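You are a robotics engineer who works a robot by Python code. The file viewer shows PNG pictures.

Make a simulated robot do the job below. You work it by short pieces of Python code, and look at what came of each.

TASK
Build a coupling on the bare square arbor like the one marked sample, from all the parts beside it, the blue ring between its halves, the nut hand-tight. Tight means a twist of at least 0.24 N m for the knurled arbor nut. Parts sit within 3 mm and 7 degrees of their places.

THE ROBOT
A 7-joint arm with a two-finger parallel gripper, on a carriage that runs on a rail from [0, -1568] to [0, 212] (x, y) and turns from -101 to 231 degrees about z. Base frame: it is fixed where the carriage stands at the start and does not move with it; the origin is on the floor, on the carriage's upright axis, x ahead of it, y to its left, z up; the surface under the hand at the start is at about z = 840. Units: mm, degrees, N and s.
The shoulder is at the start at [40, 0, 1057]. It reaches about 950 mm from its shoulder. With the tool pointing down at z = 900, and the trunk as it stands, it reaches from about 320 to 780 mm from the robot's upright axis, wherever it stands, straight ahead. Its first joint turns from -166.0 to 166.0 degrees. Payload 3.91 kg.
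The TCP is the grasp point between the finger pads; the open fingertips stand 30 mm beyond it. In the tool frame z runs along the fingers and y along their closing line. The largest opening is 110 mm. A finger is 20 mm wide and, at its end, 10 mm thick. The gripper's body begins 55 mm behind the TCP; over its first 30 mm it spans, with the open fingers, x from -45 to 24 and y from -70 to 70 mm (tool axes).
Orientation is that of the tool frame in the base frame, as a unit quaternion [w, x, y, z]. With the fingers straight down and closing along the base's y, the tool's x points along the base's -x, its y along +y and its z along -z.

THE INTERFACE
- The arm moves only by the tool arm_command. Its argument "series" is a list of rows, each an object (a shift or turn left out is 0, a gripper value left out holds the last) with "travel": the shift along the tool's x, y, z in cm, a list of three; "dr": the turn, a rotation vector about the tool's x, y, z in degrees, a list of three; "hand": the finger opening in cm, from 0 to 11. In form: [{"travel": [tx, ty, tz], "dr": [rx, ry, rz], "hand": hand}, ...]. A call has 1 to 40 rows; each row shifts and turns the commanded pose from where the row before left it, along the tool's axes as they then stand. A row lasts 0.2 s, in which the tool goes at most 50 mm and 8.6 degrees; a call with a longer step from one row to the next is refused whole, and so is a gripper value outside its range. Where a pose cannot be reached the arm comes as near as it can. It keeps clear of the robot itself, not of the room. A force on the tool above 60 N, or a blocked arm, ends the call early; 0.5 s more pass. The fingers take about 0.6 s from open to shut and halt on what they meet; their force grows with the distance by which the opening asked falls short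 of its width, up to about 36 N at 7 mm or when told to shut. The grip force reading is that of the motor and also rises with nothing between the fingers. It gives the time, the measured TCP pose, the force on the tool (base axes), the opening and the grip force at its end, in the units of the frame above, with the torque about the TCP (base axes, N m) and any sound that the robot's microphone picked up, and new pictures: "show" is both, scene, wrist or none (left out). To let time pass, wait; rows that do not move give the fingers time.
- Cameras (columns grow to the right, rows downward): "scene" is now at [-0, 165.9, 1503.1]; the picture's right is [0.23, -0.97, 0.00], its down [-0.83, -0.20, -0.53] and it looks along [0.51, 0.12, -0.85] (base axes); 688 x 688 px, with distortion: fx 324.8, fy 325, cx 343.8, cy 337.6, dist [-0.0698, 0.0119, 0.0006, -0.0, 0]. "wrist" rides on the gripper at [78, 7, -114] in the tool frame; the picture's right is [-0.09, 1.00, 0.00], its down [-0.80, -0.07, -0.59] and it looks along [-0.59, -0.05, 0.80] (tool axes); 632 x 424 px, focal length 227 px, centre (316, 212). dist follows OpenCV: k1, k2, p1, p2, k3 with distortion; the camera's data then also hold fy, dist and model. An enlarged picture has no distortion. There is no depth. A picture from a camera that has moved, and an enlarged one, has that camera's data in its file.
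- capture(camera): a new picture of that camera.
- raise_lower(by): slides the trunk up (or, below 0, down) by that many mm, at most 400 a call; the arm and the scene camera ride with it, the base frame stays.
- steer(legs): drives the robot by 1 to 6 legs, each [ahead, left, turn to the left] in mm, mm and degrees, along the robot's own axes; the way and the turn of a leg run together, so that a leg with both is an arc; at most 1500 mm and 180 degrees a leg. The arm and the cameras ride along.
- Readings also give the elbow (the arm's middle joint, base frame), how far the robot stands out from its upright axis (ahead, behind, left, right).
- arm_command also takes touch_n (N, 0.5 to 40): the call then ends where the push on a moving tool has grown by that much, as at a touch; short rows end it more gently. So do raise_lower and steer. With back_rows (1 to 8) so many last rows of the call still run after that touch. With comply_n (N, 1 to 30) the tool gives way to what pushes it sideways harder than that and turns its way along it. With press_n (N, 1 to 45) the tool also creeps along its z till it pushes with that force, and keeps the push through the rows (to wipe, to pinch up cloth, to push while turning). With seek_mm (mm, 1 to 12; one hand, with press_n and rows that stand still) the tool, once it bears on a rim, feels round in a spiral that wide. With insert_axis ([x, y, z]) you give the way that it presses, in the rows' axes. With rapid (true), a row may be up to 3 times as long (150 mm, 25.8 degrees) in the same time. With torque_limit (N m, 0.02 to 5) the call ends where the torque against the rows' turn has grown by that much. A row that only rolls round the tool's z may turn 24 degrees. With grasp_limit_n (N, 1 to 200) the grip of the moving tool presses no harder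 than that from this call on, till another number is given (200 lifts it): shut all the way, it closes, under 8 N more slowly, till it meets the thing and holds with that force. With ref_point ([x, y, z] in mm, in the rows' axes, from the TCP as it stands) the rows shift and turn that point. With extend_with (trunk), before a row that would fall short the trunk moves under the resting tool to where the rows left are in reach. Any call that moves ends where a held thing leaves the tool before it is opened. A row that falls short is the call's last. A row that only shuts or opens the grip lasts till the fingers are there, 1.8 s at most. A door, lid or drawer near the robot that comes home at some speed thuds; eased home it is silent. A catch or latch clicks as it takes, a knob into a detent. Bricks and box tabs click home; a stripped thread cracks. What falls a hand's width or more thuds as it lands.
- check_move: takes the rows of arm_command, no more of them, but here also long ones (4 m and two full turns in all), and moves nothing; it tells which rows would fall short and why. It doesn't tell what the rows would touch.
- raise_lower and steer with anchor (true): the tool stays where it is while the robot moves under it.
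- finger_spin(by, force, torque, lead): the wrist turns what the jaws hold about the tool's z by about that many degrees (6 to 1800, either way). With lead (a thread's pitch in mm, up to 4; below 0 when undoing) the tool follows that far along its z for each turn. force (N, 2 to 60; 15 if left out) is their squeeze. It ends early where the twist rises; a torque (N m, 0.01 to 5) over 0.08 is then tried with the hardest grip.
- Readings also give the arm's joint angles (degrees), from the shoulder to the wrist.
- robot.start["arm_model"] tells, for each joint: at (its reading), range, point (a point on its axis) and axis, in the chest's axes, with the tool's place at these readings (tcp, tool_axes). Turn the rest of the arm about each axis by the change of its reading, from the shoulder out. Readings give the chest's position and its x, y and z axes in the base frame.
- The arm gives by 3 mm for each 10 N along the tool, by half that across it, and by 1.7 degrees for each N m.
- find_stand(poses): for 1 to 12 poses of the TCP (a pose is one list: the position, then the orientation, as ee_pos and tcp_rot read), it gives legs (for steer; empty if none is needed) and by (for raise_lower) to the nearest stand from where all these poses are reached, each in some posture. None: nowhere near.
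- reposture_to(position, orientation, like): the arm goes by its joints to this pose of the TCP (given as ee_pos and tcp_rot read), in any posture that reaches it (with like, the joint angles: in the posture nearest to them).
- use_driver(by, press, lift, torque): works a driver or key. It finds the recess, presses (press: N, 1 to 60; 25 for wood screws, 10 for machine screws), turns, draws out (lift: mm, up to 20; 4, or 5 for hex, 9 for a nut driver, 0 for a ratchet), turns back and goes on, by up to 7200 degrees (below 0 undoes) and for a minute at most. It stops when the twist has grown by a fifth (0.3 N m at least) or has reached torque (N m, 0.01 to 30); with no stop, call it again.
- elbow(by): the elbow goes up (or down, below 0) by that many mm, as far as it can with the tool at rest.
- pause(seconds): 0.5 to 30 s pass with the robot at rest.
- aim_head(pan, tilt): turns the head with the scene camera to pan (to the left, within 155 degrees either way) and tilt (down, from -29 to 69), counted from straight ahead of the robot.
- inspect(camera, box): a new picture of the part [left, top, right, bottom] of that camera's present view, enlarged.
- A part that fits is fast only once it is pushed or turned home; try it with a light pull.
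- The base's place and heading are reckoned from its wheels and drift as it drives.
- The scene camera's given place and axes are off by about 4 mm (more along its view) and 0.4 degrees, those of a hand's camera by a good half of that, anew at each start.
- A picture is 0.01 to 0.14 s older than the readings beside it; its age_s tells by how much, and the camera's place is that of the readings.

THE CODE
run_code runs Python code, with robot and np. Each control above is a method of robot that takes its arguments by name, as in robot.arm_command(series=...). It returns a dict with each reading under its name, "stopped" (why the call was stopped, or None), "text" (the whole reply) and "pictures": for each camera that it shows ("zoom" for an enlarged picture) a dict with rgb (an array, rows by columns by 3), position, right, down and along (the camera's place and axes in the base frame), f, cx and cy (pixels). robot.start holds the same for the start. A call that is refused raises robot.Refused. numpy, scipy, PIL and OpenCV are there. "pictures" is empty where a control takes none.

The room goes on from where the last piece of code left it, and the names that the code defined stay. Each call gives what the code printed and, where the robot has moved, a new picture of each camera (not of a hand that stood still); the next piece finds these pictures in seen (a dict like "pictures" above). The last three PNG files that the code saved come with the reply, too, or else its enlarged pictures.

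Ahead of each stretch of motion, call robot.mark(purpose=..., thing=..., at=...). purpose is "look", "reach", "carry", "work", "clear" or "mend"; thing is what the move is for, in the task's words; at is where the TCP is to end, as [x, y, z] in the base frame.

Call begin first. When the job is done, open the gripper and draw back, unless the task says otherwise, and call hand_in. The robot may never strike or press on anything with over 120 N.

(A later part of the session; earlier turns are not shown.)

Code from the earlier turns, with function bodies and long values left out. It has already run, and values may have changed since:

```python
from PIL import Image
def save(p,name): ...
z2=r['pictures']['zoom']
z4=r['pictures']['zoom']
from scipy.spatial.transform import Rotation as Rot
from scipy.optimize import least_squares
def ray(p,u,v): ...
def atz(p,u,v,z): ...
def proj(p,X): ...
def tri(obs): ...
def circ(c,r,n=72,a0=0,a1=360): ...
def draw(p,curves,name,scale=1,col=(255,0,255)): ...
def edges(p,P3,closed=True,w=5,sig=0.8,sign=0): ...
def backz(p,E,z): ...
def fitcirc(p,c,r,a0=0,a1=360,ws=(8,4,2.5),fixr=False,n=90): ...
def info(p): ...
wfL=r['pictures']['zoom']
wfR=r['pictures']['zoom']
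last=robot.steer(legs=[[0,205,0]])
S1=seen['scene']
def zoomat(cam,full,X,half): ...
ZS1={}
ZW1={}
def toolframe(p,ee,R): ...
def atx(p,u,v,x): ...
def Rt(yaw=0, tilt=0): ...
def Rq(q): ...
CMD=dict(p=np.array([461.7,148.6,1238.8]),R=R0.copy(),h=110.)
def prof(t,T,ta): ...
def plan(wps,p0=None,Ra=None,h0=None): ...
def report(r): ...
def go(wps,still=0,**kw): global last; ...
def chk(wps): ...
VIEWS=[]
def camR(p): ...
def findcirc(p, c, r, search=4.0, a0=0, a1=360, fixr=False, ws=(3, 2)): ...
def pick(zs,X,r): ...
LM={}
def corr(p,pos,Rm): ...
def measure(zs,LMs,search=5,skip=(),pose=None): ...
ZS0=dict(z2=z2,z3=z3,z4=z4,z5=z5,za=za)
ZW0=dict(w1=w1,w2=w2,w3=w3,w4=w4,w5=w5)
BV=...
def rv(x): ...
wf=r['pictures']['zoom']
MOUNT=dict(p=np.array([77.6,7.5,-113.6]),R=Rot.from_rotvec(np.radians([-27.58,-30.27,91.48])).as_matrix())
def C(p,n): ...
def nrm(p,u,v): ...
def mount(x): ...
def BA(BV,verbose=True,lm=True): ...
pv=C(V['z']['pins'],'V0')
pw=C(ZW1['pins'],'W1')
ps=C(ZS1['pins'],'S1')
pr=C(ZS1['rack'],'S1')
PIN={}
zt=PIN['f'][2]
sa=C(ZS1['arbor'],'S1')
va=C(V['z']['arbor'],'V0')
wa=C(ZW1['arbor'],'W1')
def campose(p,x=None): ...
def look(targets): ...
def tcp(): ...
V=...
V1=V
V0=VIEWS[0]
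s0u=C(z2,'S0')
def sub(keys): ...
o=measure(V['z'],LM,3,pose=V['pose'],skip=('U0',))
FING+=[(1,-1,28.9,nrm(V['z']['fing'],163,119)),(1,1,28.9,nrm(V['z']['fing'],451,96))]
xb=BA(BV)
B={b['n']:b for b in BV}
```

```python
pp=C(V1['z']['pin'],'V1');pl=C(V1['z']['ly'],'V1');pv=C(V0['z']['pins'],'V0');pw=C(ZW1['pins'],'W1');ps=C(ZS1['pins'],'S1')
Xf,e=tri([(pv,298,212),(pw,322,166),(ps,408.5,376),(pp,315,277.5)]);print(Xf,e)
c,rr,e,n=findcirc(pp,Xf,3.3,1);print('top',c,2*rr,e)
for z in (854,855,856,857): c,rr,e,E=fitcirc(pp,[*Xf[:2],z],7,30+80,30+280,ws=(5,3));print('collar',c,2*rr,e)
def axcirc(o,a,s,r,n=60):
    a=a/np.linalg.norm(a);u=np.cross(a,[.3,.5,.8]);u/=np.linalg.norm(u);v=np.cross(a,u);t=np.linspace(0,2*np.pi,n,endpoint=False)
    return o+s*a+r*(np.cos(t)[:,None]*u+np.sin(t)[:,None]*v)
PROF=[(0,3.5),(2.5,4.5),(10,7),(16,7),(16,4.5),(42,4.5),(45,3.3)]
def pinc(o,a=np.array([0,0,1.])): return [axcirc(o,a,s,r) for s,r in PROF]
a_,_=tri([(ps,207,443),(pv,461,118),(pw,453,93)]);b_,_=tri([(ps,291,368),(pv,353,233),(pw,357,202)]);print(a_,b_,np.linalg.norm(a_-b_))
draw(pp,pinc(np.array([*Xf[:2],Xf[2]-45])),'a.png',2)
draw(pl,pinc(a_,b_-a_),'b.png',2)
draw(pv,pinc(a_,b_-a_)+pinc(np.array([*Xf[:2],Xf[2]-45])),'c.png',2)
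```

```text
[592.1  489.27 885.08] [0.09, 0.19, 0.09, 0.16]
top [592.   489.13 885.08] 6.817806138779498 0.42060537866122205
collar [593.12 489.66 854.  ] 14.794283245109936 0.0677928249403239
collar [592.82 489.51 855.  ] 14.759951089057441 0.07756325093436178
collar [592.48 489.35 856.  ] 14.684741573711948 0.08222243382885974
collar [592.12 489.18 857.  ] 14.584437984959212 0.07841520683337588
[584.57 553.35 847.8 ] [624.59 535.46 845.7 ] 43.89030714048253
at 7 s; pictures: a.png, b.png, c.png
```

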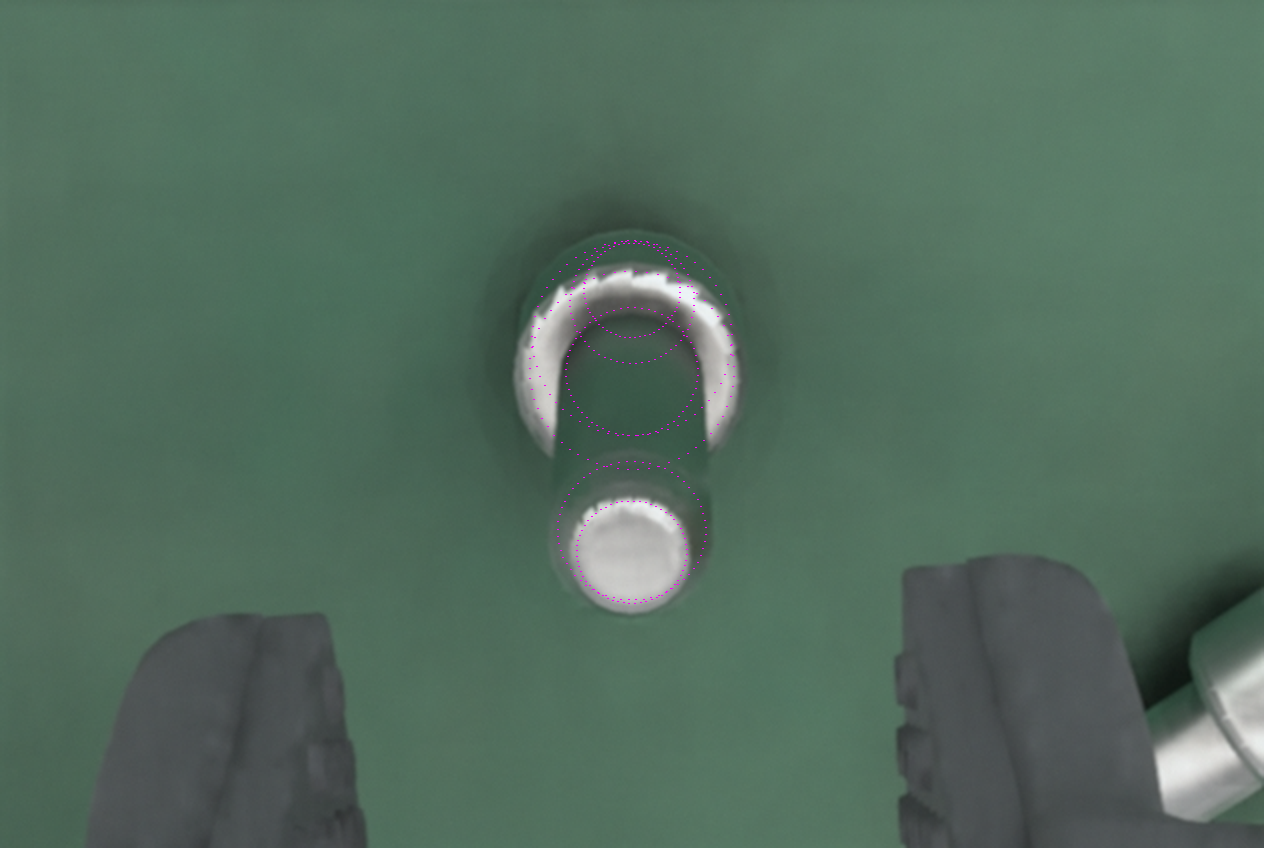

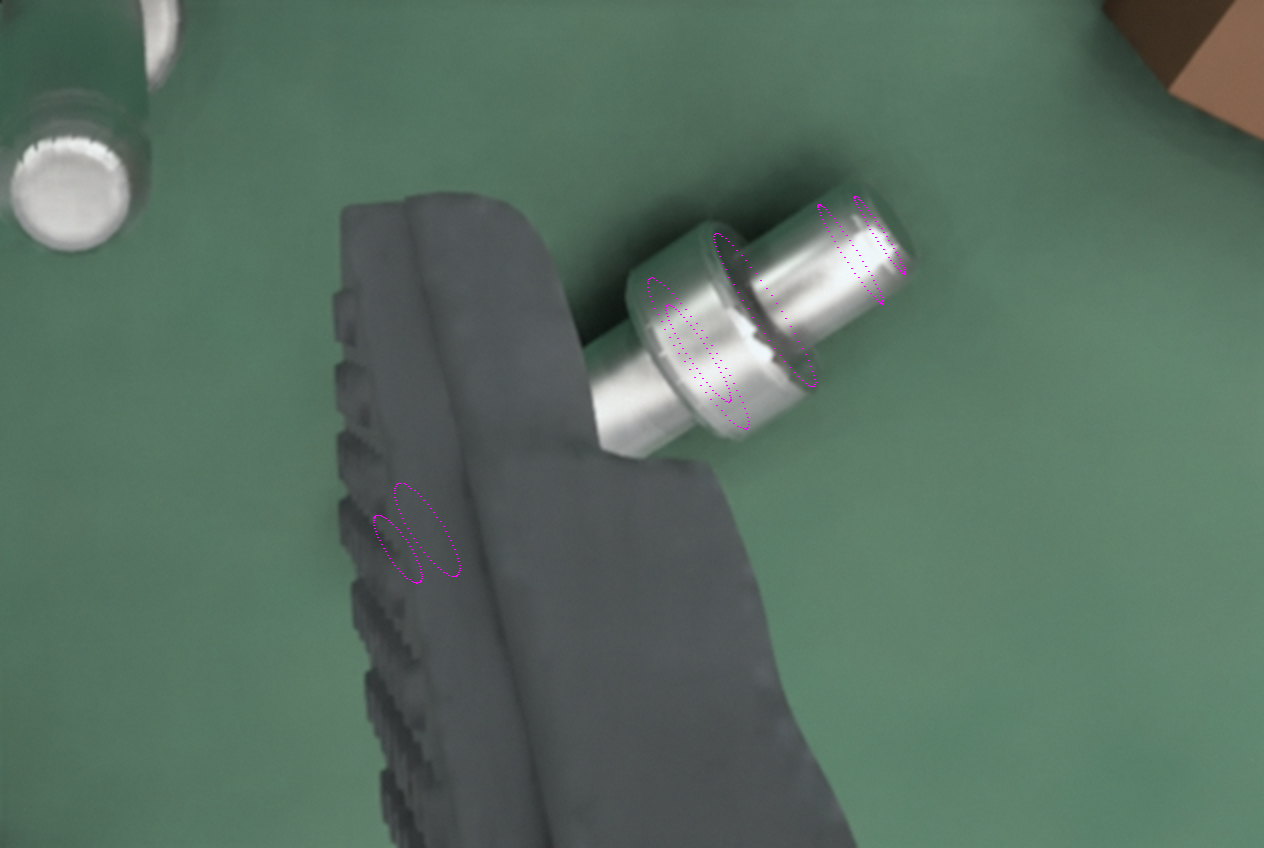

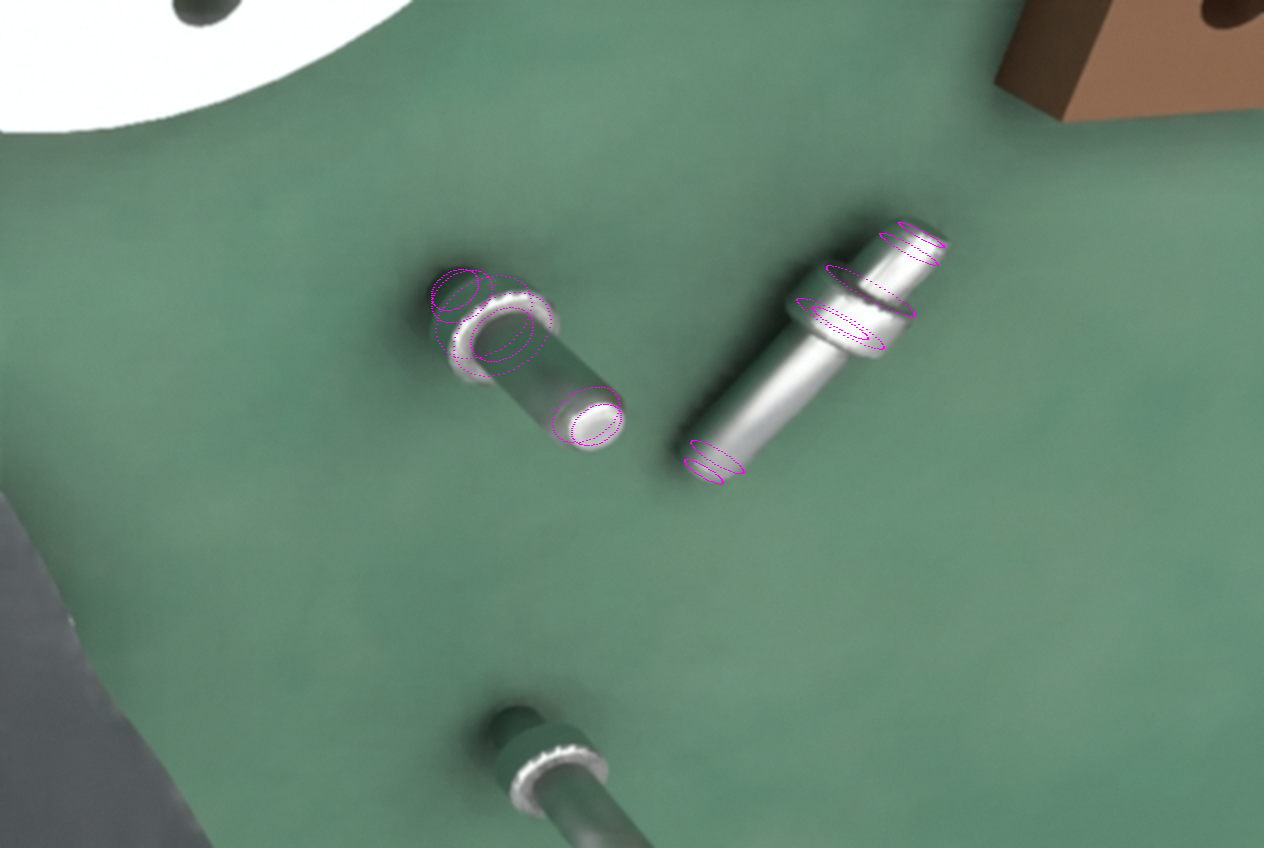

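```python
def tool(pose):
    pm,Rm=mount(xb);R=pose[1]@Rm.T;return pose[0]-R@pm,R
def offs(pose,cmd=None):
    cmd=CMD if cmd is None else cmd
    p,R=tool(pose);return p-cmd['p'],np.degrees(Rot.from_matrix(R@cmd['R'].T).as_rotvec())
for n,v in(('V0',V0),('V1',V1)): print(n,offs(B[n]['pose'],v['cmd']),offs(v['pose'],v['cmd']))
_plan=plan
def plan(wps,**k):
    rows,P=_plan(wps,**k);h=CMD['h'];hf=P[-1][2]
    for row in rows:
        if 'hand' in row:
            x=row.pop('hand')*10
            if abs(x-h)>=4:
                if abs(x-hf)<4 : x=hf
                row['hand']=x/10;h=x
    if abs(h-hf)>1e-6: rows[-1]['hand']=hf/10
    return rows,P
def seq(parts,**kw):
    # parts: lists of waypoints, or a number (a row that only sets the opening), or 's' (a still row)
    global last
    rows=[];old=dict(CMD)
    for q in parts:
        if isinstance(q,list):
            r_,P=plan(q);rows+=r_;CMD.update(p=P[-1][0],R=P[-1][1],h=P[-1][2])
        elif q=='s': rows.append({})
        else: rows.append(dict(hand=q/10));CMD['h']=float(q)
    try:
        for i in range(0,len(rows),40):
            last=robot.arm_command(series=rows[i:i+40],**kw)
            if last['stopped']: break
    except robot.Refused:
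        CMD.update(old);raise
    if last['stopped']: CMD.update(p=np.array(last['ee_pos'],float),R=Rq(last['tcp_rot']))
    report(last);return last
d,_=offs(B['V1']['pose'])
pf=np.array([592.05,489.2,891.])
robot.mark(purpose='reach',thing='first pin',at=pf.tolist())
seq([[dict(p=pf-d,v=90,h=20)],'s',3])
Vg=look(dict(pin=(CMD['p']+CMD['R']@[0,0,30],20)));save(Vg['z']['pin'],'a.png')
```

```text
Traceback (most recent call last):
  File "code17", line 7, in <module>
    for n,v in(('V0',V0),('V1',V1)): print(n,offs(B[n]['pose'],v['cmd']),offs(v['pose'],v['cmd']))
                                                                              ~^^^^^^^^
KeyError: 'pose'
at 7 s; pictures: none, as the robot has not moved
```

```python
V0['pose']=campose(V0['full']);V1['pose']=campose(V1['full'])
for n,v in(('V0',V0),('V1',V1)): print(n,offs(B[n]['pose'],v['cmd']),offs(v['pose'],v['cmd']))
_plan=plan
def plan(wps,**k):
    rows,P=_plan(wps,**k);h=CMD['h'];hf=P[-1][2]
    for row in rows:
        if 'hand' in row:
            x=row.pop('hand')*10
            if abs(x-h)>=4:
                if abs(x-hf)<4 : x=hf
                row['hand']=x/10;h=x
    if abs(h-hf)>1e-6: rows[-1]['hand']=hf/10
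    return rows,P
def seq(parts,**kw):
    global last
    rows=[];old=dict(CMD)
    for q in parts:
        if isinstance(q,list):
            r_,P=plan(q);rows+=r_;CMD.update(p=P[-1][0],R=P[-1][1],h=P[-1][2])
        elif q=='s': rows.append(dict(travel=[0,0,0]))
        else: rows.append(dict(hand=q/10));CMD['h']=float(q)
    try:
        for i in range(0,len(rows),40):
            last=robot.arm_command(series=rows[i:i+40],**kw)
            if last['stopped']: break
    except robot.Refused:
        CMD.update(old);raise
    if last['stopped']: CMD.update(p=np.array(last['ee_pos'],float),R=Rq(last['tcp_rot']))
    report(last);return last
d,_=offs(B['V1']['pose'])
pf=np.array([592.05,489.2,891.])
robot.mark(purpose='reach',thing='first pin',at=pf.tolist())
seq([[dict(p=pf-d,v=90,h=20)],'s',3])
Vg=look(dict(pin=(CMD['p']+CMD['R']@[0,0,30],20)));save(Vg['z']['pin'],'a.png')
```

```text
V0 (array([0.87, 0.7 , 0.57]), array([-0.24,  0.08,  0.06])) (array([2.04, 1.57, 0.78]), array([-0.2 ,  0.03,  0.05]))
V1 (array([ 1.03, -0.01, -0.24]), array([ 0.03, -0.11,  0.13])) (array([ 0.53, -0.24, -0.41]), array([-0.01, -0.08,  0.14]))
t 8.7 ee [591.6, 489.1, 891.7] d [ 0.58 -0.11  0.46] dR [-0.08 -0.14  0.02] F [-0.4, 0.6, 0.6] M [-0.01, -0.01, 0.02] open 8.6 27.1 q [-28.2, 48.3, -1.5, 78.5, 1.3, 53.2, -3.5]  
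  > mean force: [-0.12, 0.12, 0.35]
  > joints allow a turn about the tool's z of: [210.0, -200.0]
at 9 s; pictures: scene, wrist, a.png
```

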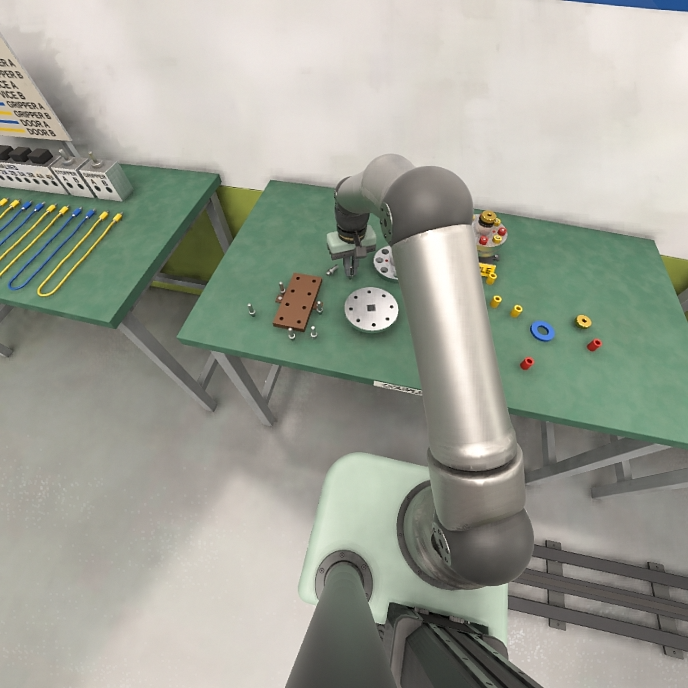

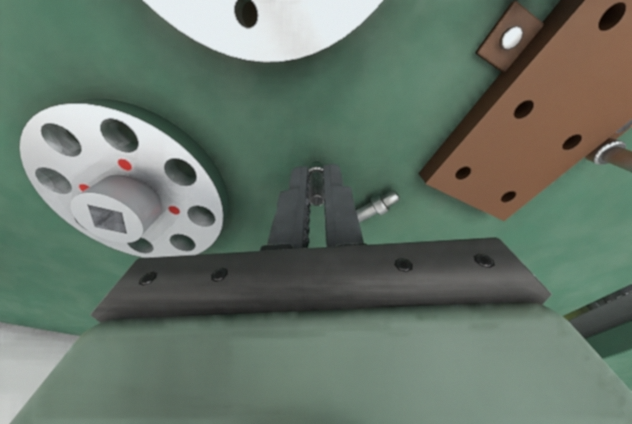

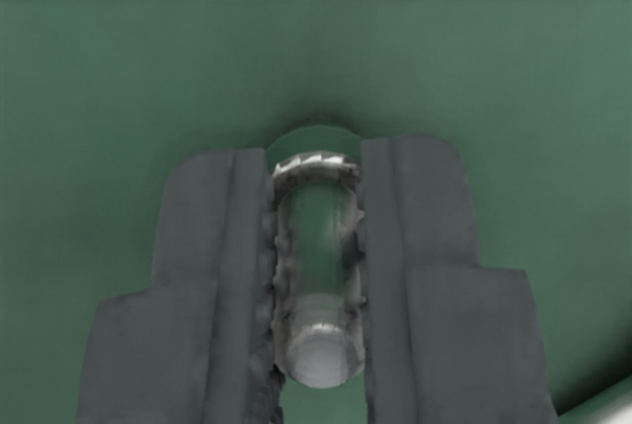

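```python
def zoompx(V,key,u,v,h):
    u=np.clip(u,h*1.49,632-h*1.49);v=np.clip(v,h,424-h)
    V['z'][key]=robot.inspect(camera='wrist',box=[int(u-h*1.49),int(v-h),int(u+h*1.49),int(v+h)])['pictures']['zoom']
def lookLM(V,keys):
    fc=corr(V['full'],*V['pose']);n=0
    for k in keys:
        l=LM[k];dep=(l['X']-fc['position'])@fc['along']
        if dep<30: continue
        u,v=proj(fc,l['X'])[0]
        if not(8<u<624 and 8<v<238): continue
        p=pick({a:corr(b,*V['pose']) for a,b in V['z'].items()},l['X'],l['r']+3)
        if p is None or p['f']<800: zoompx(V,'lm_'+k,u,v,int(max(40,l['r']*227/dep*1.8)))
def pnp(V,keys=None,search=2.5,skip=(),verbose=True):
    keys=[k for k in (LM if keys is None else keys) if k not in skip and k[0]!='P' and k!='U0']
    lookLM(V,keys)
    o=measure(V['z'],{k:LM[k] for k in keys},search,pose=V['pose']);ks=list(o)
    X=np.array([LM[k]['X'] for k in ks]);oo=np.array([o[k][0] for k in ks]);p0,Rc=V['pose']
    def res(x):
        Y=(X-p0-x[:3])@(rv(x[3:])@Rc);return np.concatenate([((Y[:,:2]/Y[:,2:]-oo)*227/.07).ravel(),x[:3]/.6,x[3:]/.1])
    s=least_squares(res,np.zeros(6),loss='cauchy');V['fit']=(p0+s.x[:3],rv(s.x[3:])@Rc);V['obs']=o
    e=np.linalg.norm(s.fun[:-6].reshape(-1,2),axis=1)
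    V['good']={k:o[k] for k,x in zip(ks,e) if x<4}
    if verbose: print('pnp',dict(zip(ks,e.round(1).tolist())),'corr',s.x,'\n  true-cmd',*offs(V['fit'],V['cmd']))
    return V['fit']
pnp(Vg,[k for k in LM if k[0] in 'LUK'])
PROF=[(0,3.6),(2.5,4.5),(10,7.75),(17.5,7.75),(18,5),(42,5),(45.3,3.6)]
pt,Rt_=tool(Vg['fit']);held=Rt_.T@(np.array([592.05,489.2,839.8])-pt);print('pin foot in tool',held)
def TF(p): return corr(p,*mount(xb))
draw(TF(Vg['z']['pin']),pinc(np.array([held[0],0,held[2]]),np.array([0,0,-1.])),'a.png',2)
hole=LM['L2']['X']
robot.mark(purpose='carry',thing='first pin',at=[hole[0],hole[1],914])
d,_=offs(Vg['fit'])
Rp=Rt(30);tgt=hole+[0,0,5]-Rp@[held[0],0,held[2]]
seq([[dict(p=CMD['p']+[0,0,50],v=120),dict(p=tgt-d+[0,0,10],ov=.45),dict(p=tgt-d,v=60)]])
V2=look(dict(pin=(CMD['p']+CMD['R']@[0,0,35],20)));pnp(V2,[k for k in LM if k[0] in 'LUK'],skip=('L2',));save(V2['z']['pin'],'b.png')
```

```text
pnp {'U1': 0.0, 'K3': 0.1} corr [-0.86 -1.31 -0.44 -0.04  0.02  0.04] 
  true-cmd [-0.21 -0.4   0.5 ] [-0.03 -0.08  0.06]
pin foot in tool [-1.22 -0.22 51.94]
t 11.0 ee [465.6, 460.1, 931.1] d [ 0.02 -0.63  1.92] dR [-0.14  0.08 -0.09] F [-0.1, -0.1, -1.0] M [-0.01, -0.03, -0.01] open 8.6 27.3 q [-32.9, 29.5, -2.5, 106.6, 1.8, 44.0, -0.6]  
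  > joints allow a turn about the tool's z of: [220.0, -220.0]
pnp {'L0': 0.7, 'L3': 0.2, 'L4': 0.6, 'L5': 0.5, 'L6': 0.4, 'L7': 0.5, 'K3': 0.7, 'K4': 0.1, 'K5': 0.1, 'K6': 0.2, 'K7': 0.4} corr [-0.16 -0.49 -0.96  0.   -0.06  0.02] 
  true-cmd [-0.   -1.12  1.23] [0.   0.18 0.08]
at 11 s; pictures: scene, wrist, a.png, b.png
```

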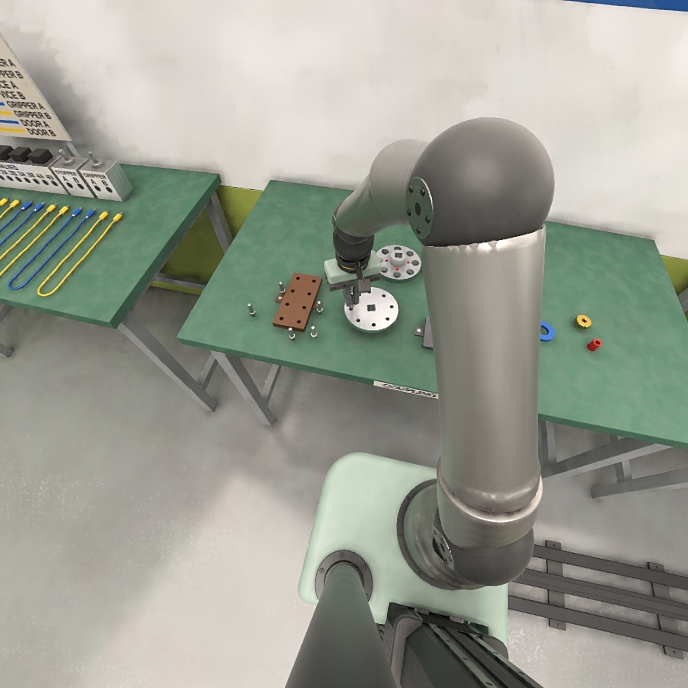

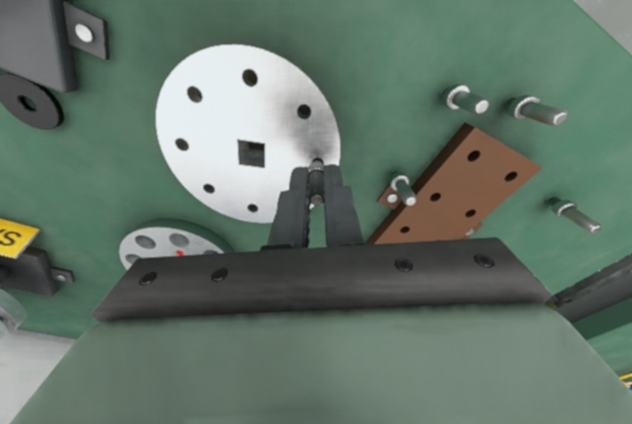

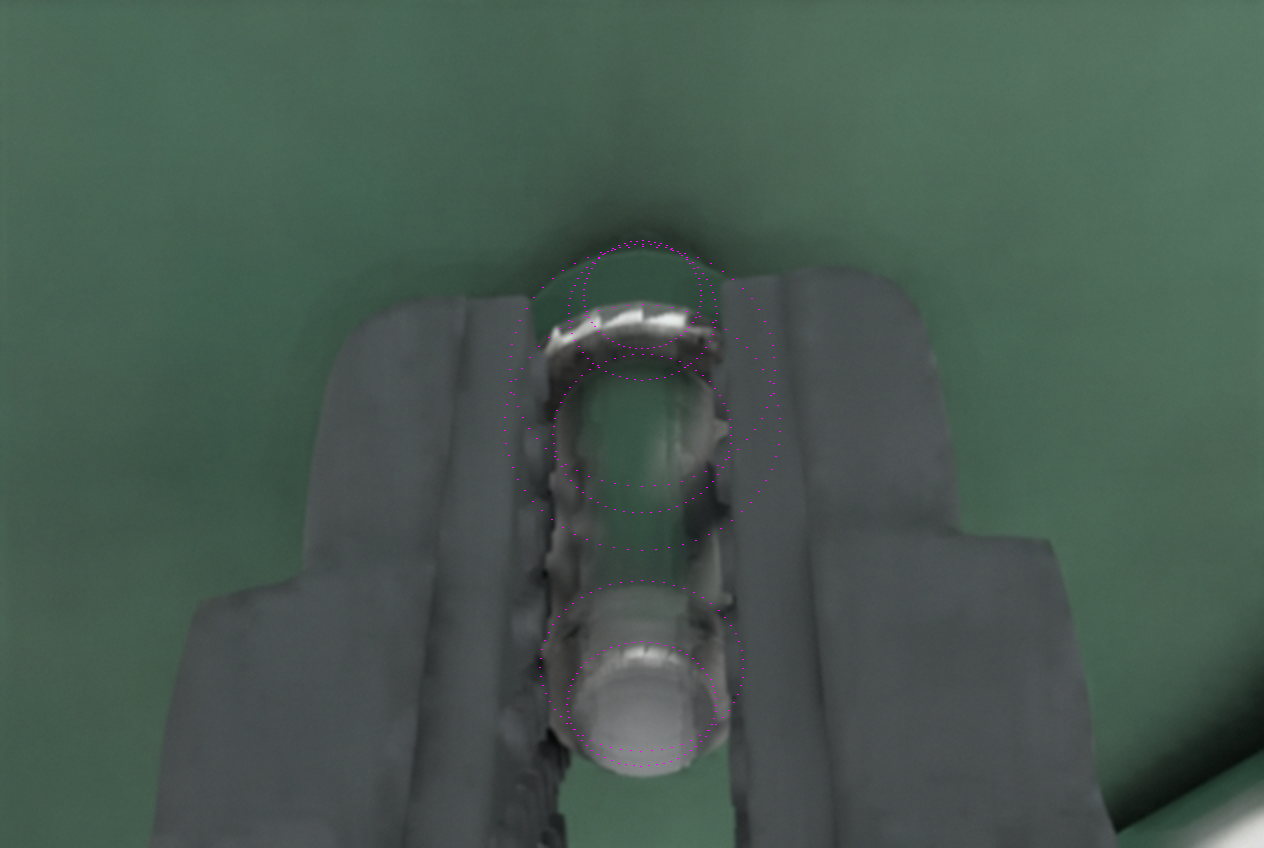

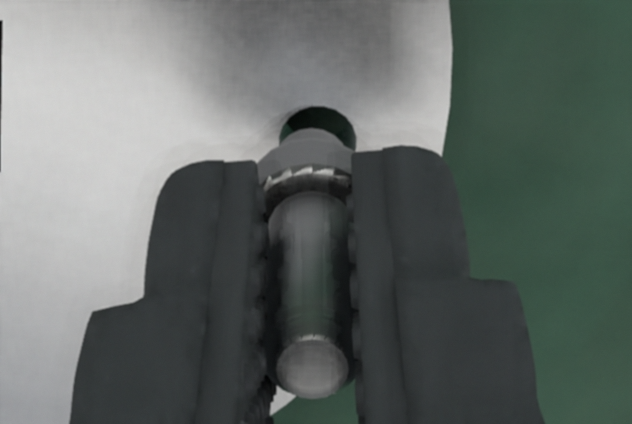

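```python
def measure(zs,LMs,search=5,skip=(),pose=None):
    obs={}
    z2_={a:(b if pose is None else corr(b,*pose)) for a,b in zs.items()}
    for k,l in LMs.items():
        if k in skip: continue
        p=pick(z2_,l['X'],l['r']+1)
        if p is None: continue
        try: c,rr,e,n=findcirc(p,l['X'],l['r'],search,ws=(5,3))
        except Exception: continue
        if e<0.5 and n>80 and abs(rr-l['r'])<0.07*l['r']+.2:
            u,v=proj(p,c)[0];obs[k]=(np.array([(u-p['cx'])/p['f'],(v-p['cy'])/p['f']]),rr/np.linalg.norm(c-p['position']))
    return obs
_lookLM=lookLM
def lookLM(V,keys):
    if V is VIEWS[-1]: _lookLM(V,keys)
pnp(Vg,[k for k in LM if k[0] in 'LUK'])
pt,Rt_=tool(Vg['fit']);held=Rt_.T@(np.array([592.05,489.2,839.8])-pt);print('pin foot in tool',held)
def arc(o,a,s,r,ref,half,n=25):
    a=a/np.linalg.norm(a);u=ref-a*(ref@a);u/=np.linalg.norm(u);v=np.cross(a,u);t=np.radians(np.linspace(-half,half,n))
    return o+s*a+r*(np.cos(t)[:,None]*u+np.sin(t)[:,None]*v)
def fitarcs(p,model,x0,prior,ws=(7,4,3),sig=1.0):
    # model(x)-> list of 3D polylines ; prior(x)->residuals
    x=np.array(x0,float)
    for w in ws:
        Es=[edges(p,c,closed=False,w=w,sig=sig)[0] for c in model(x)]
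        def res(x):
            r=[]
            for c,E in zip(model(x),Es):
                if len(E)==0: continue
                uv=proj(p,c);t=np.gradient(uv,axis=0);nn=np.stack([t[:,1],-t[:,0]],1);nn/=np.linalg.norm(nn,axis=1)[:,None]
                j=np.linalg.norm(E[:,None]-uv[None],axis=2).argmin(1);r.append(((E-uv[j])*nn[j]).sum(1)/.7)
            return np.concatenate(r+[prior(x)])
        s=least_squares(res,x,loss='cauchy');x=s.x
    return x,float(np.median(np.abs(s.fun))*.7),Es
ex=np.array([1.,0,0])
def pinarcs(o,a,ref=ex): return [arc(o,a,10,7.7,ref,33),arc(o,a,45.3,3.75,-ref,65)]
def heldpin(V,z,key='pin',x0=-1.,name=None):
    p=TF(V['z'][key])
    ax=lambda x:np.array([np.tan(np.radians(x[2])),np.tan(np.radians(x[3])),-1.])
    x,e,Es=fitarcs(p,lambda x:pinarcs(np.array([x[0],x[1],z]),ax(x)),[x0,-.3,0,0],lambda x:x[2:]/.5,ws=(10,5,3))
    o=np.array([x[0],x[1],z])
    if name: draw(p,pinarcs(o,ax(x))+[axcirc(o,ax(x),0,3.6)],name,2)
    print('held foot',o,'lean',x[2:],'e',round(e,2));return o,ax(x)
heldpin(Vg,held[2]);o,a=heldpin(V2,held[2],name='a.png')
pt,Rt_=tool(V2['fit']);print('foot - hole',pt+Rt_@o-LM['L2']['X'])
# the same features on the standing pin, for their bias
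ref=Rt(30)@ex
x,e,Es=fitarcs(pp,lambda x:pinarcs(np.array([x[0],x[1],839.8]),np.array([np.tan(np.radians(x[2])),np.tan(np.radians(x[3])),1.]),ref),[592.05,489.2,0,0],lambda x:x[2:]/2,ws=(5,3));print(x,e)
pc=corr(V2['z']['pin'],*V2['fit']);draw(pc,[circ(LM['L2']['X'],4.8),circ(pt+Rt_@o,3.6),circ([*(pt+Rt_@o)[:2],872.74],4.5)],'b.png',2)
```

```text
pnp {'U1': 0.8, 'U2': 0.6, 'U3': 0.4, 'U4': 0.2, 'U5': 0.5, 'U6': 0.6, 'K0': 0.6, 'K1': 0.7, 'K2': 0.2, 'K3': 0.2} corr [-0.68 -1.56 -0.42  0.02  0.05  0.09] 
  true-cmd [-0.11 -0.5   0.52] [ 0.02 -0.05  0.1 ]
pin foot in tool [-1.18 -0.14 51.96]
held foot [-1.2  -0.19 51.96] lean [-0.62  0.42] e 0.28
held foot [ 0.42 -0.17 51.96] lean [-2.79 -0.03] e 0.47
foot - hole [-1.29 -1.68  5.71]
[592.06 489.13   0.2    0.09] 0.24433198908547057
at 11 s; pictures: a.png, b.png
```

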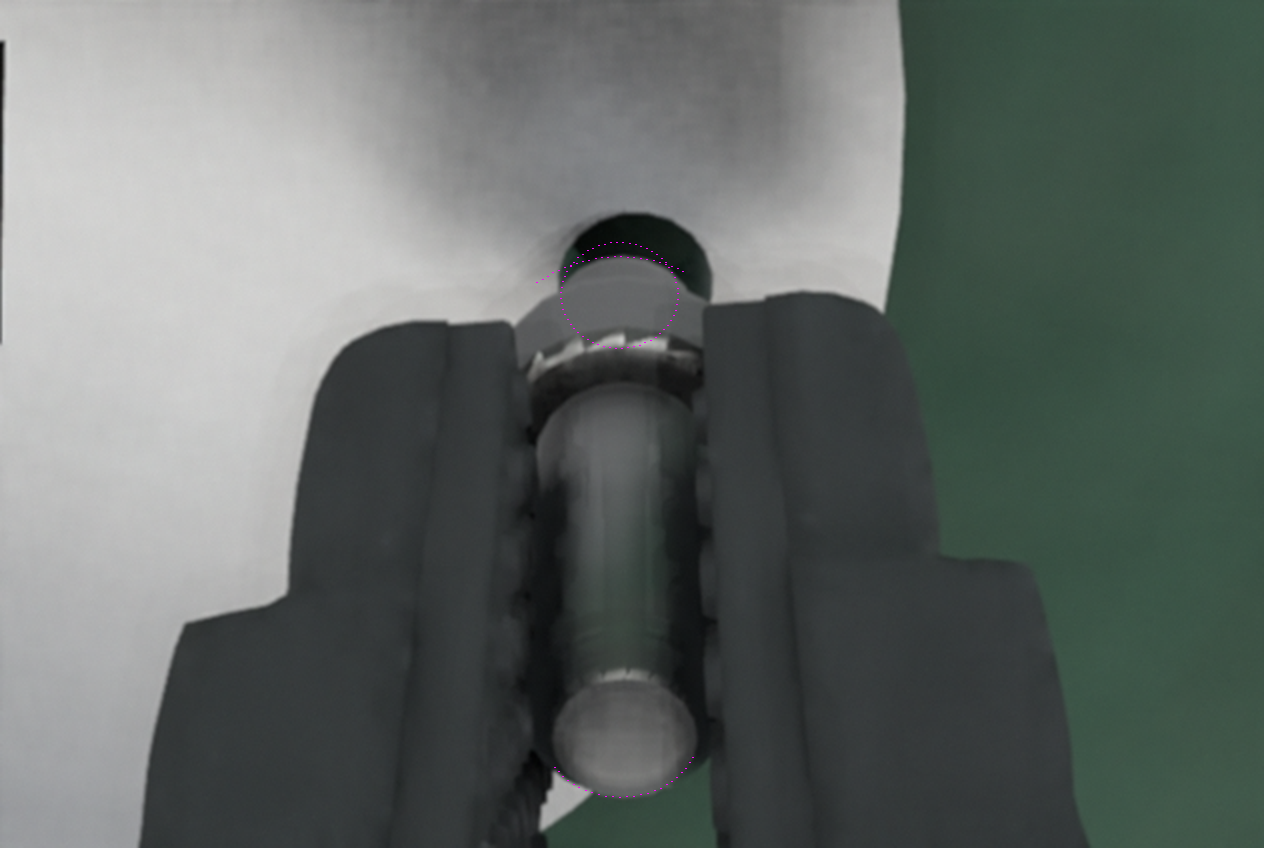

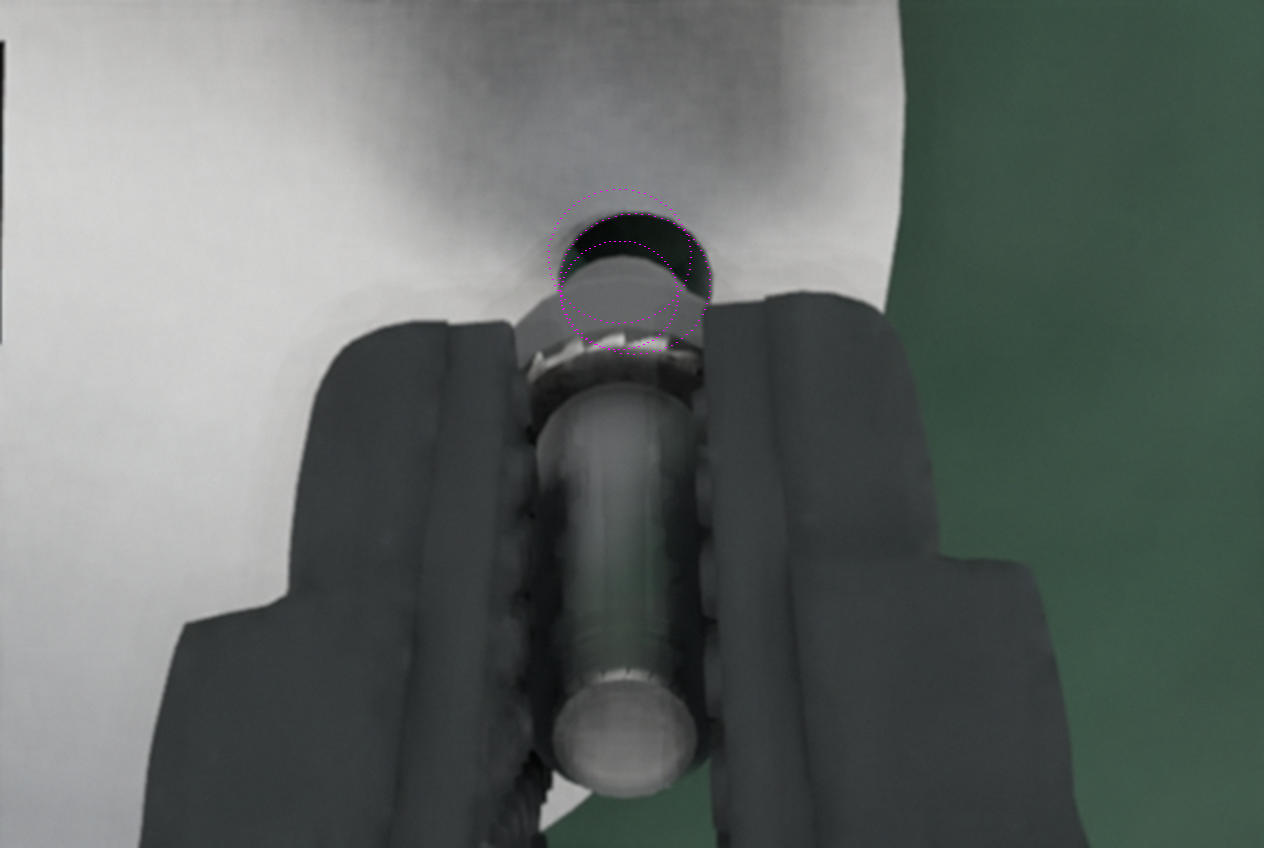

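```python
o=np.array([-1.1,-.2,52.]);e=pt+Rt_@o-LM['L2']['X'];print(e)
p1=CMD['p']-e+[0,0,1.5]
seq([[dict(p=p1,v=20,ta=.2),dict(p=p1+[0,0,-11],v=10,ta=.2,ov=.2)],'s','s'],touch_n=2.5)
V3=look(dict(pin=(CMD['p']+CMD['R']@[0,0,35],20)));pnp(V3,[k for k in LM if k[0] in 'LK'],skip=('L2',));save(V3['z']['pin'],'a.png')
pt,Rt_=tool(V3['fit']);print('foot - hole',pt+Rt_@o-LM['L2']['X'])
S=robot.capture(camera='scene')['pictures']['scene'];SP=B['S1']['pose']
def szoom(X,h=25,name=None):
    p=zoomat('scene',corr(S1,*SP),X,h);p=corr(p,*SP)
    if name: save(p,name)
    return p
szoom(LM['L2']['X']+[0,0,10],20,'b.png')
```

```text
[ 0.04 -0.95  5.67]
t 13.3 ee [467.0, 461.4, 916.1] d [0. 0. 0.] dR [0. 0. 0.] F [0.8, -0.5, -0.6] M [0.02, -0.01, 0.0] open 8.6 26.7 q [-32.9, 31.2, -2.3, 106.8, 1.8, 42.1, -0.5] STOP stopped in row 9: the force on the tool changed by as much as was asked; the commanded pose now lies on the row's line, as far along as the tool got
  > joints allow a turn about the tool's z of: [220.0, -220.0]
  > stopped in row 9: the force on the tool changed by as much as was asked; the commanded pose now lies on the row's line, as far along as the tool got
pnp {'L0': 8.7, 'L3': 19.2, 'L4': 22.1, 'L5': 18.5, 'L6': 14.4, 'L7': 11.2, 'K4': 0.3, 'K5': 0.7, 'K6': 0.5, 'K7': 0.4} corr [-0.01 -0.83  0.63  0.02 -0.04  0.03] 
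  true-cmd [-0.94 -0.32 -1.37] [ 0.13 -0.    0.12]
foot - hole [  0.61   0.51 -10.01]
at 13 s; pictures: scene, wrist, a.png, b.png
```

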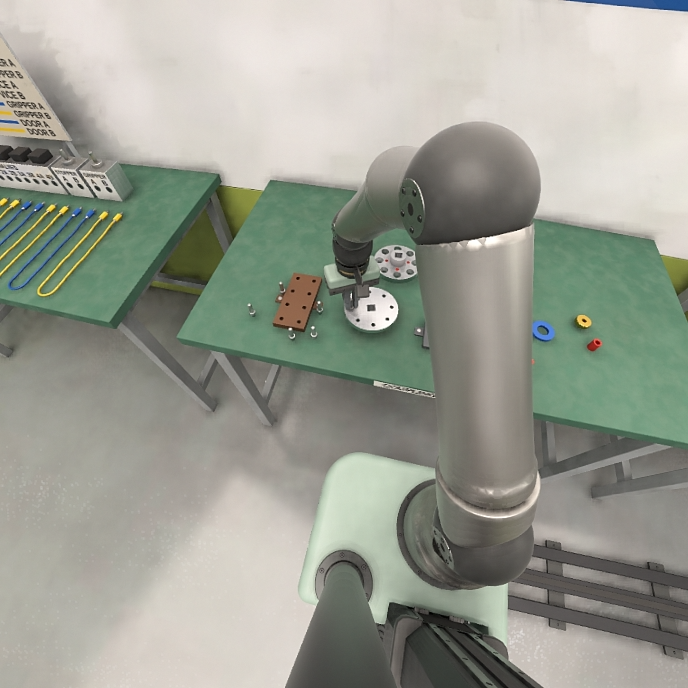

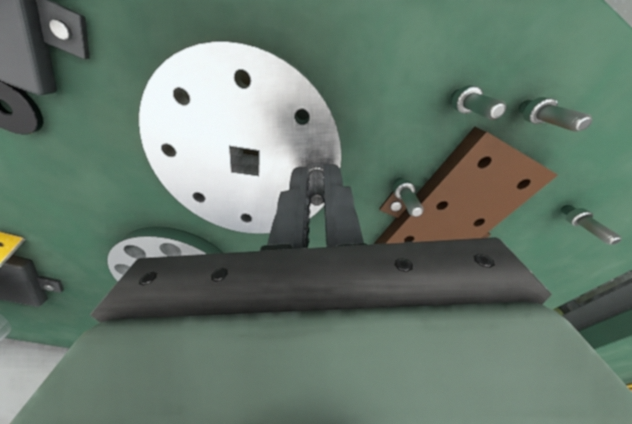

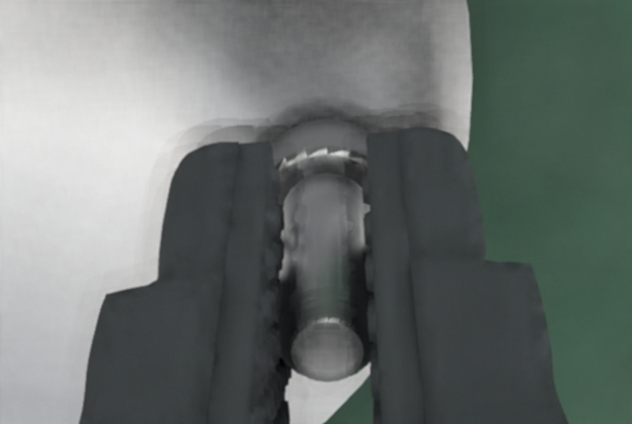

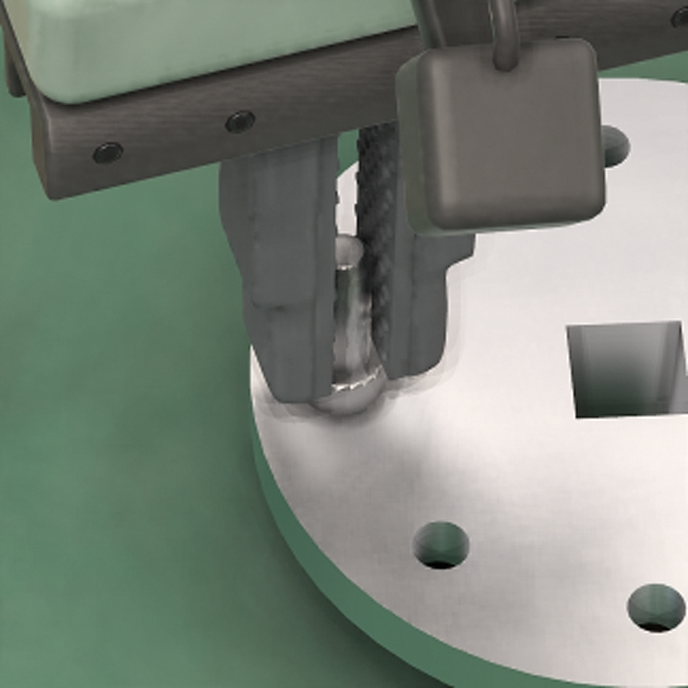

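```python
def holes(c,yaw,R=np.eye(3)):
    a=np.radians(yaw+45*np.arange(8));return np.array(c)+(50*np.stack([np.cos(a),np.sin(a),0*a],1))@R.T
def fitflange(obsets,c0,yaw0,free=True,pre='L'):
    def res(x):
        H=holes(x[:3],x[3],rv([x[4],x[5],0]));r=[]
        for (pos,Rc),o,w in obsets:
            for k in o:
                if k[0]==pre: Y=(H[int(k[1])]-pos)@Rc;r.append((Y[:2]/Y[2]-o[k][0])*w/.07)
        r.append(x[4:]/(10 if free else .001));r.append([(x[2]-c0[2])/(10 if free else .001)])
        return np.concatenate(r)
    s=least_squares(res,[*c0,yaw0,0,0],loss='soft_l1');print('flange',s.x,'rms',np.sqrt((s.fun**2).mean()).round(2));return s.x
cL=np.mean([LM['L%d'%i]['X'] for i in range(8)],0)
fitflange([(B['S1']['pose'],B['S1']['obs'],325),(V2['fit'],V2['obs'],227)],cL,16.7)
sl=szoom(cL,35,'a.png');so=measure({'a':sl},sub('L'),3,skip=('L2',));print(list(so))
fitflange([(SP,so,325)],cL,16.7)
fitflange([(V3['fit'],V3['obs'],227)],cL,16.7)
print(robot.pause(seconds=0.5)['text'])
```

```text
flange [480.91 413.1  872.65  16.77  -0.03   0.  ] rms 0.22
['L3', 'L4', 'L5', 'L6', 'L7']
flange [481.59 412.82 872.13  16.02  -0.04  -0.04] rms 0.03
flange [480.77 413.26 872.75  15.99   0.01  -0.06] rms 0.06
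clock: 13.8
ee_pos: [467.0, 461.4, 916.1]
tcp_rot: [-0.001, -0.258, 0.966, -0.001]
contact_force: [-0.1, -0.3, 0.5]
mean force: [-0.3, 0.09, 0.14]
moment: [-0.01, 0.02, -0.01]
opening: 8.6
gripper_force: 26.7
joint angles: [-32.9, 31.2, -2.3, 106.8, 1.8, 42.1, -0.5]
elbow: [234.2, 327.7, 1364.9]
trunk travel left (down, up): [-502.0, 88.0]
robot x, y, heading: [3.1, 204.6, 0.2]
stands out: [526.0, 209.0, 317.0, 1983.0]
chest position: [0.3, 204.8, 1057.4]
chest axes: [[1.0, 0.0, 0.0], [0.0, 1.0, 0.0], [0.0, 0.0, 1.0]]
head pan, tilt: [13.3, 58.2]
at 14 s; pictures: scene, wrist, a.png
```

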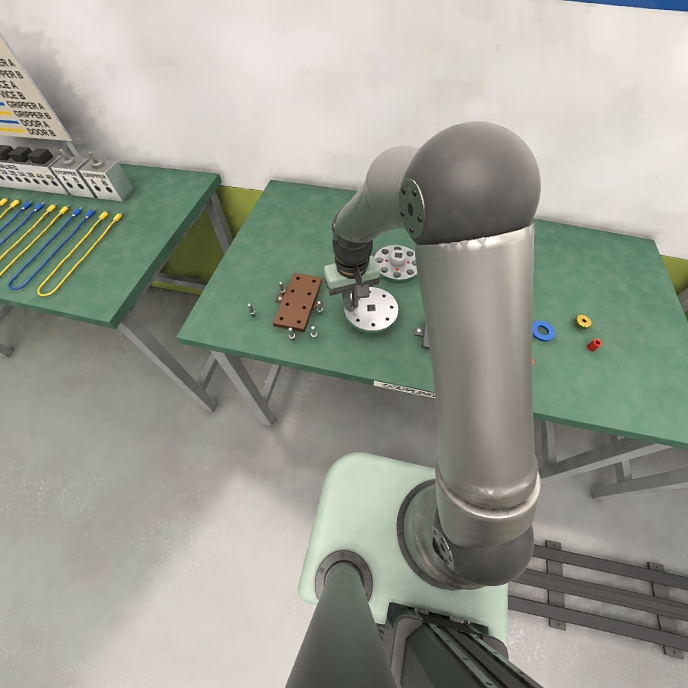

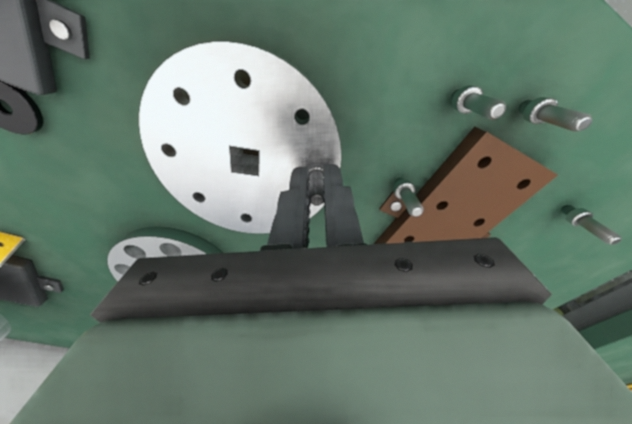

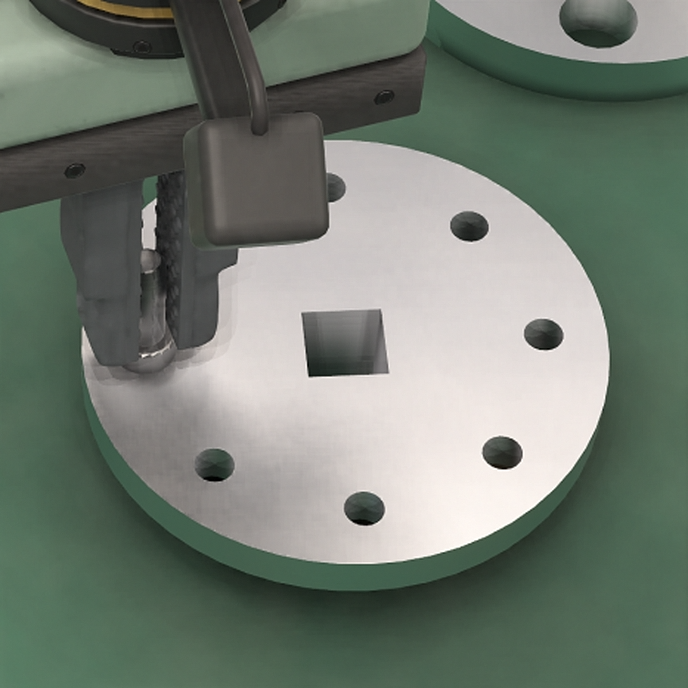

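```python
CMD['R']=Rt(30);CMD['p']=np.array([p1[0],p1[1],tool(V3['fit'])[0][2]-1.0])
FL=dict(c=np.array([480.8,413.22,872.74]),yaw=16.0)
for i,h in enumerate(holes(FL['c'],FL['yaw'])): LM['L%d'%i]['X']=h
fc=corr(V3['full'],*V3['fit']);ims=[]
def montage(ims,name,n=2):
    w,h=ims[0].size;M=Image.new('RGB',(w*n,h*((len(ims)+n-1)//n)))
    for i,im in enumerate(ims): M.paste(im.resize((w,h)),((i%n)*w,(i//n)*h))
    M.save(name)
def over(p,curves,scale=1):
    draw(p,curves,'/tmp/t.png',scale);return Image.open('/tmp/t.png').copy()
PROF=[(0,4.0),(11.5,7.7),(18,7.7),(42,5),(45.3,3.75)]
pr=C(ZS1['rack'],'S1');ps=C(ZS1['pins'],'S1')
for k,b in(('a',(64,356)),('b',(306,499)),('c',(440,490)),('d',(476,343)),('e',(248,228))): PIN[k]=atz(pr,*b,885.1)
PIN['g']=atz(ps,371,165,885.1);print('f check',atz(ps,408.5,376,885.1))
for k in 'abcd':
    p=zoomat('wrist',fc,PIN[k]-[0,0,15],35);p=corr(p,*V3['fit'])
    c,rr,e,n=findcirc(p,PIN[k],3.6,1.5,fixr=True);print(k,PIN[k],c,e)
    ims.append(over(p,pinc(PIN[k]-[0,0,45.3])))
montage(ims,'a.png')
```

```text
f check [592.2  489.28 885.1 ]
a [414.22 702.15 885.1 ] [414.42 704.52 885.1 ] 0.5724656905964357
b [369.72 583.03 885.1 ] [369.38 582.83 885.1 ] 0.759585559546862
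c [385.7  532.93 885.1 ] [385.04 533.48 885.1 ] 0.4431469927346936
d [459.13 538.51 885.1 ] [459.06 539.46 885.1 ] 0.26501731190383876
at 14 s; pictures: t.png, a.png
```

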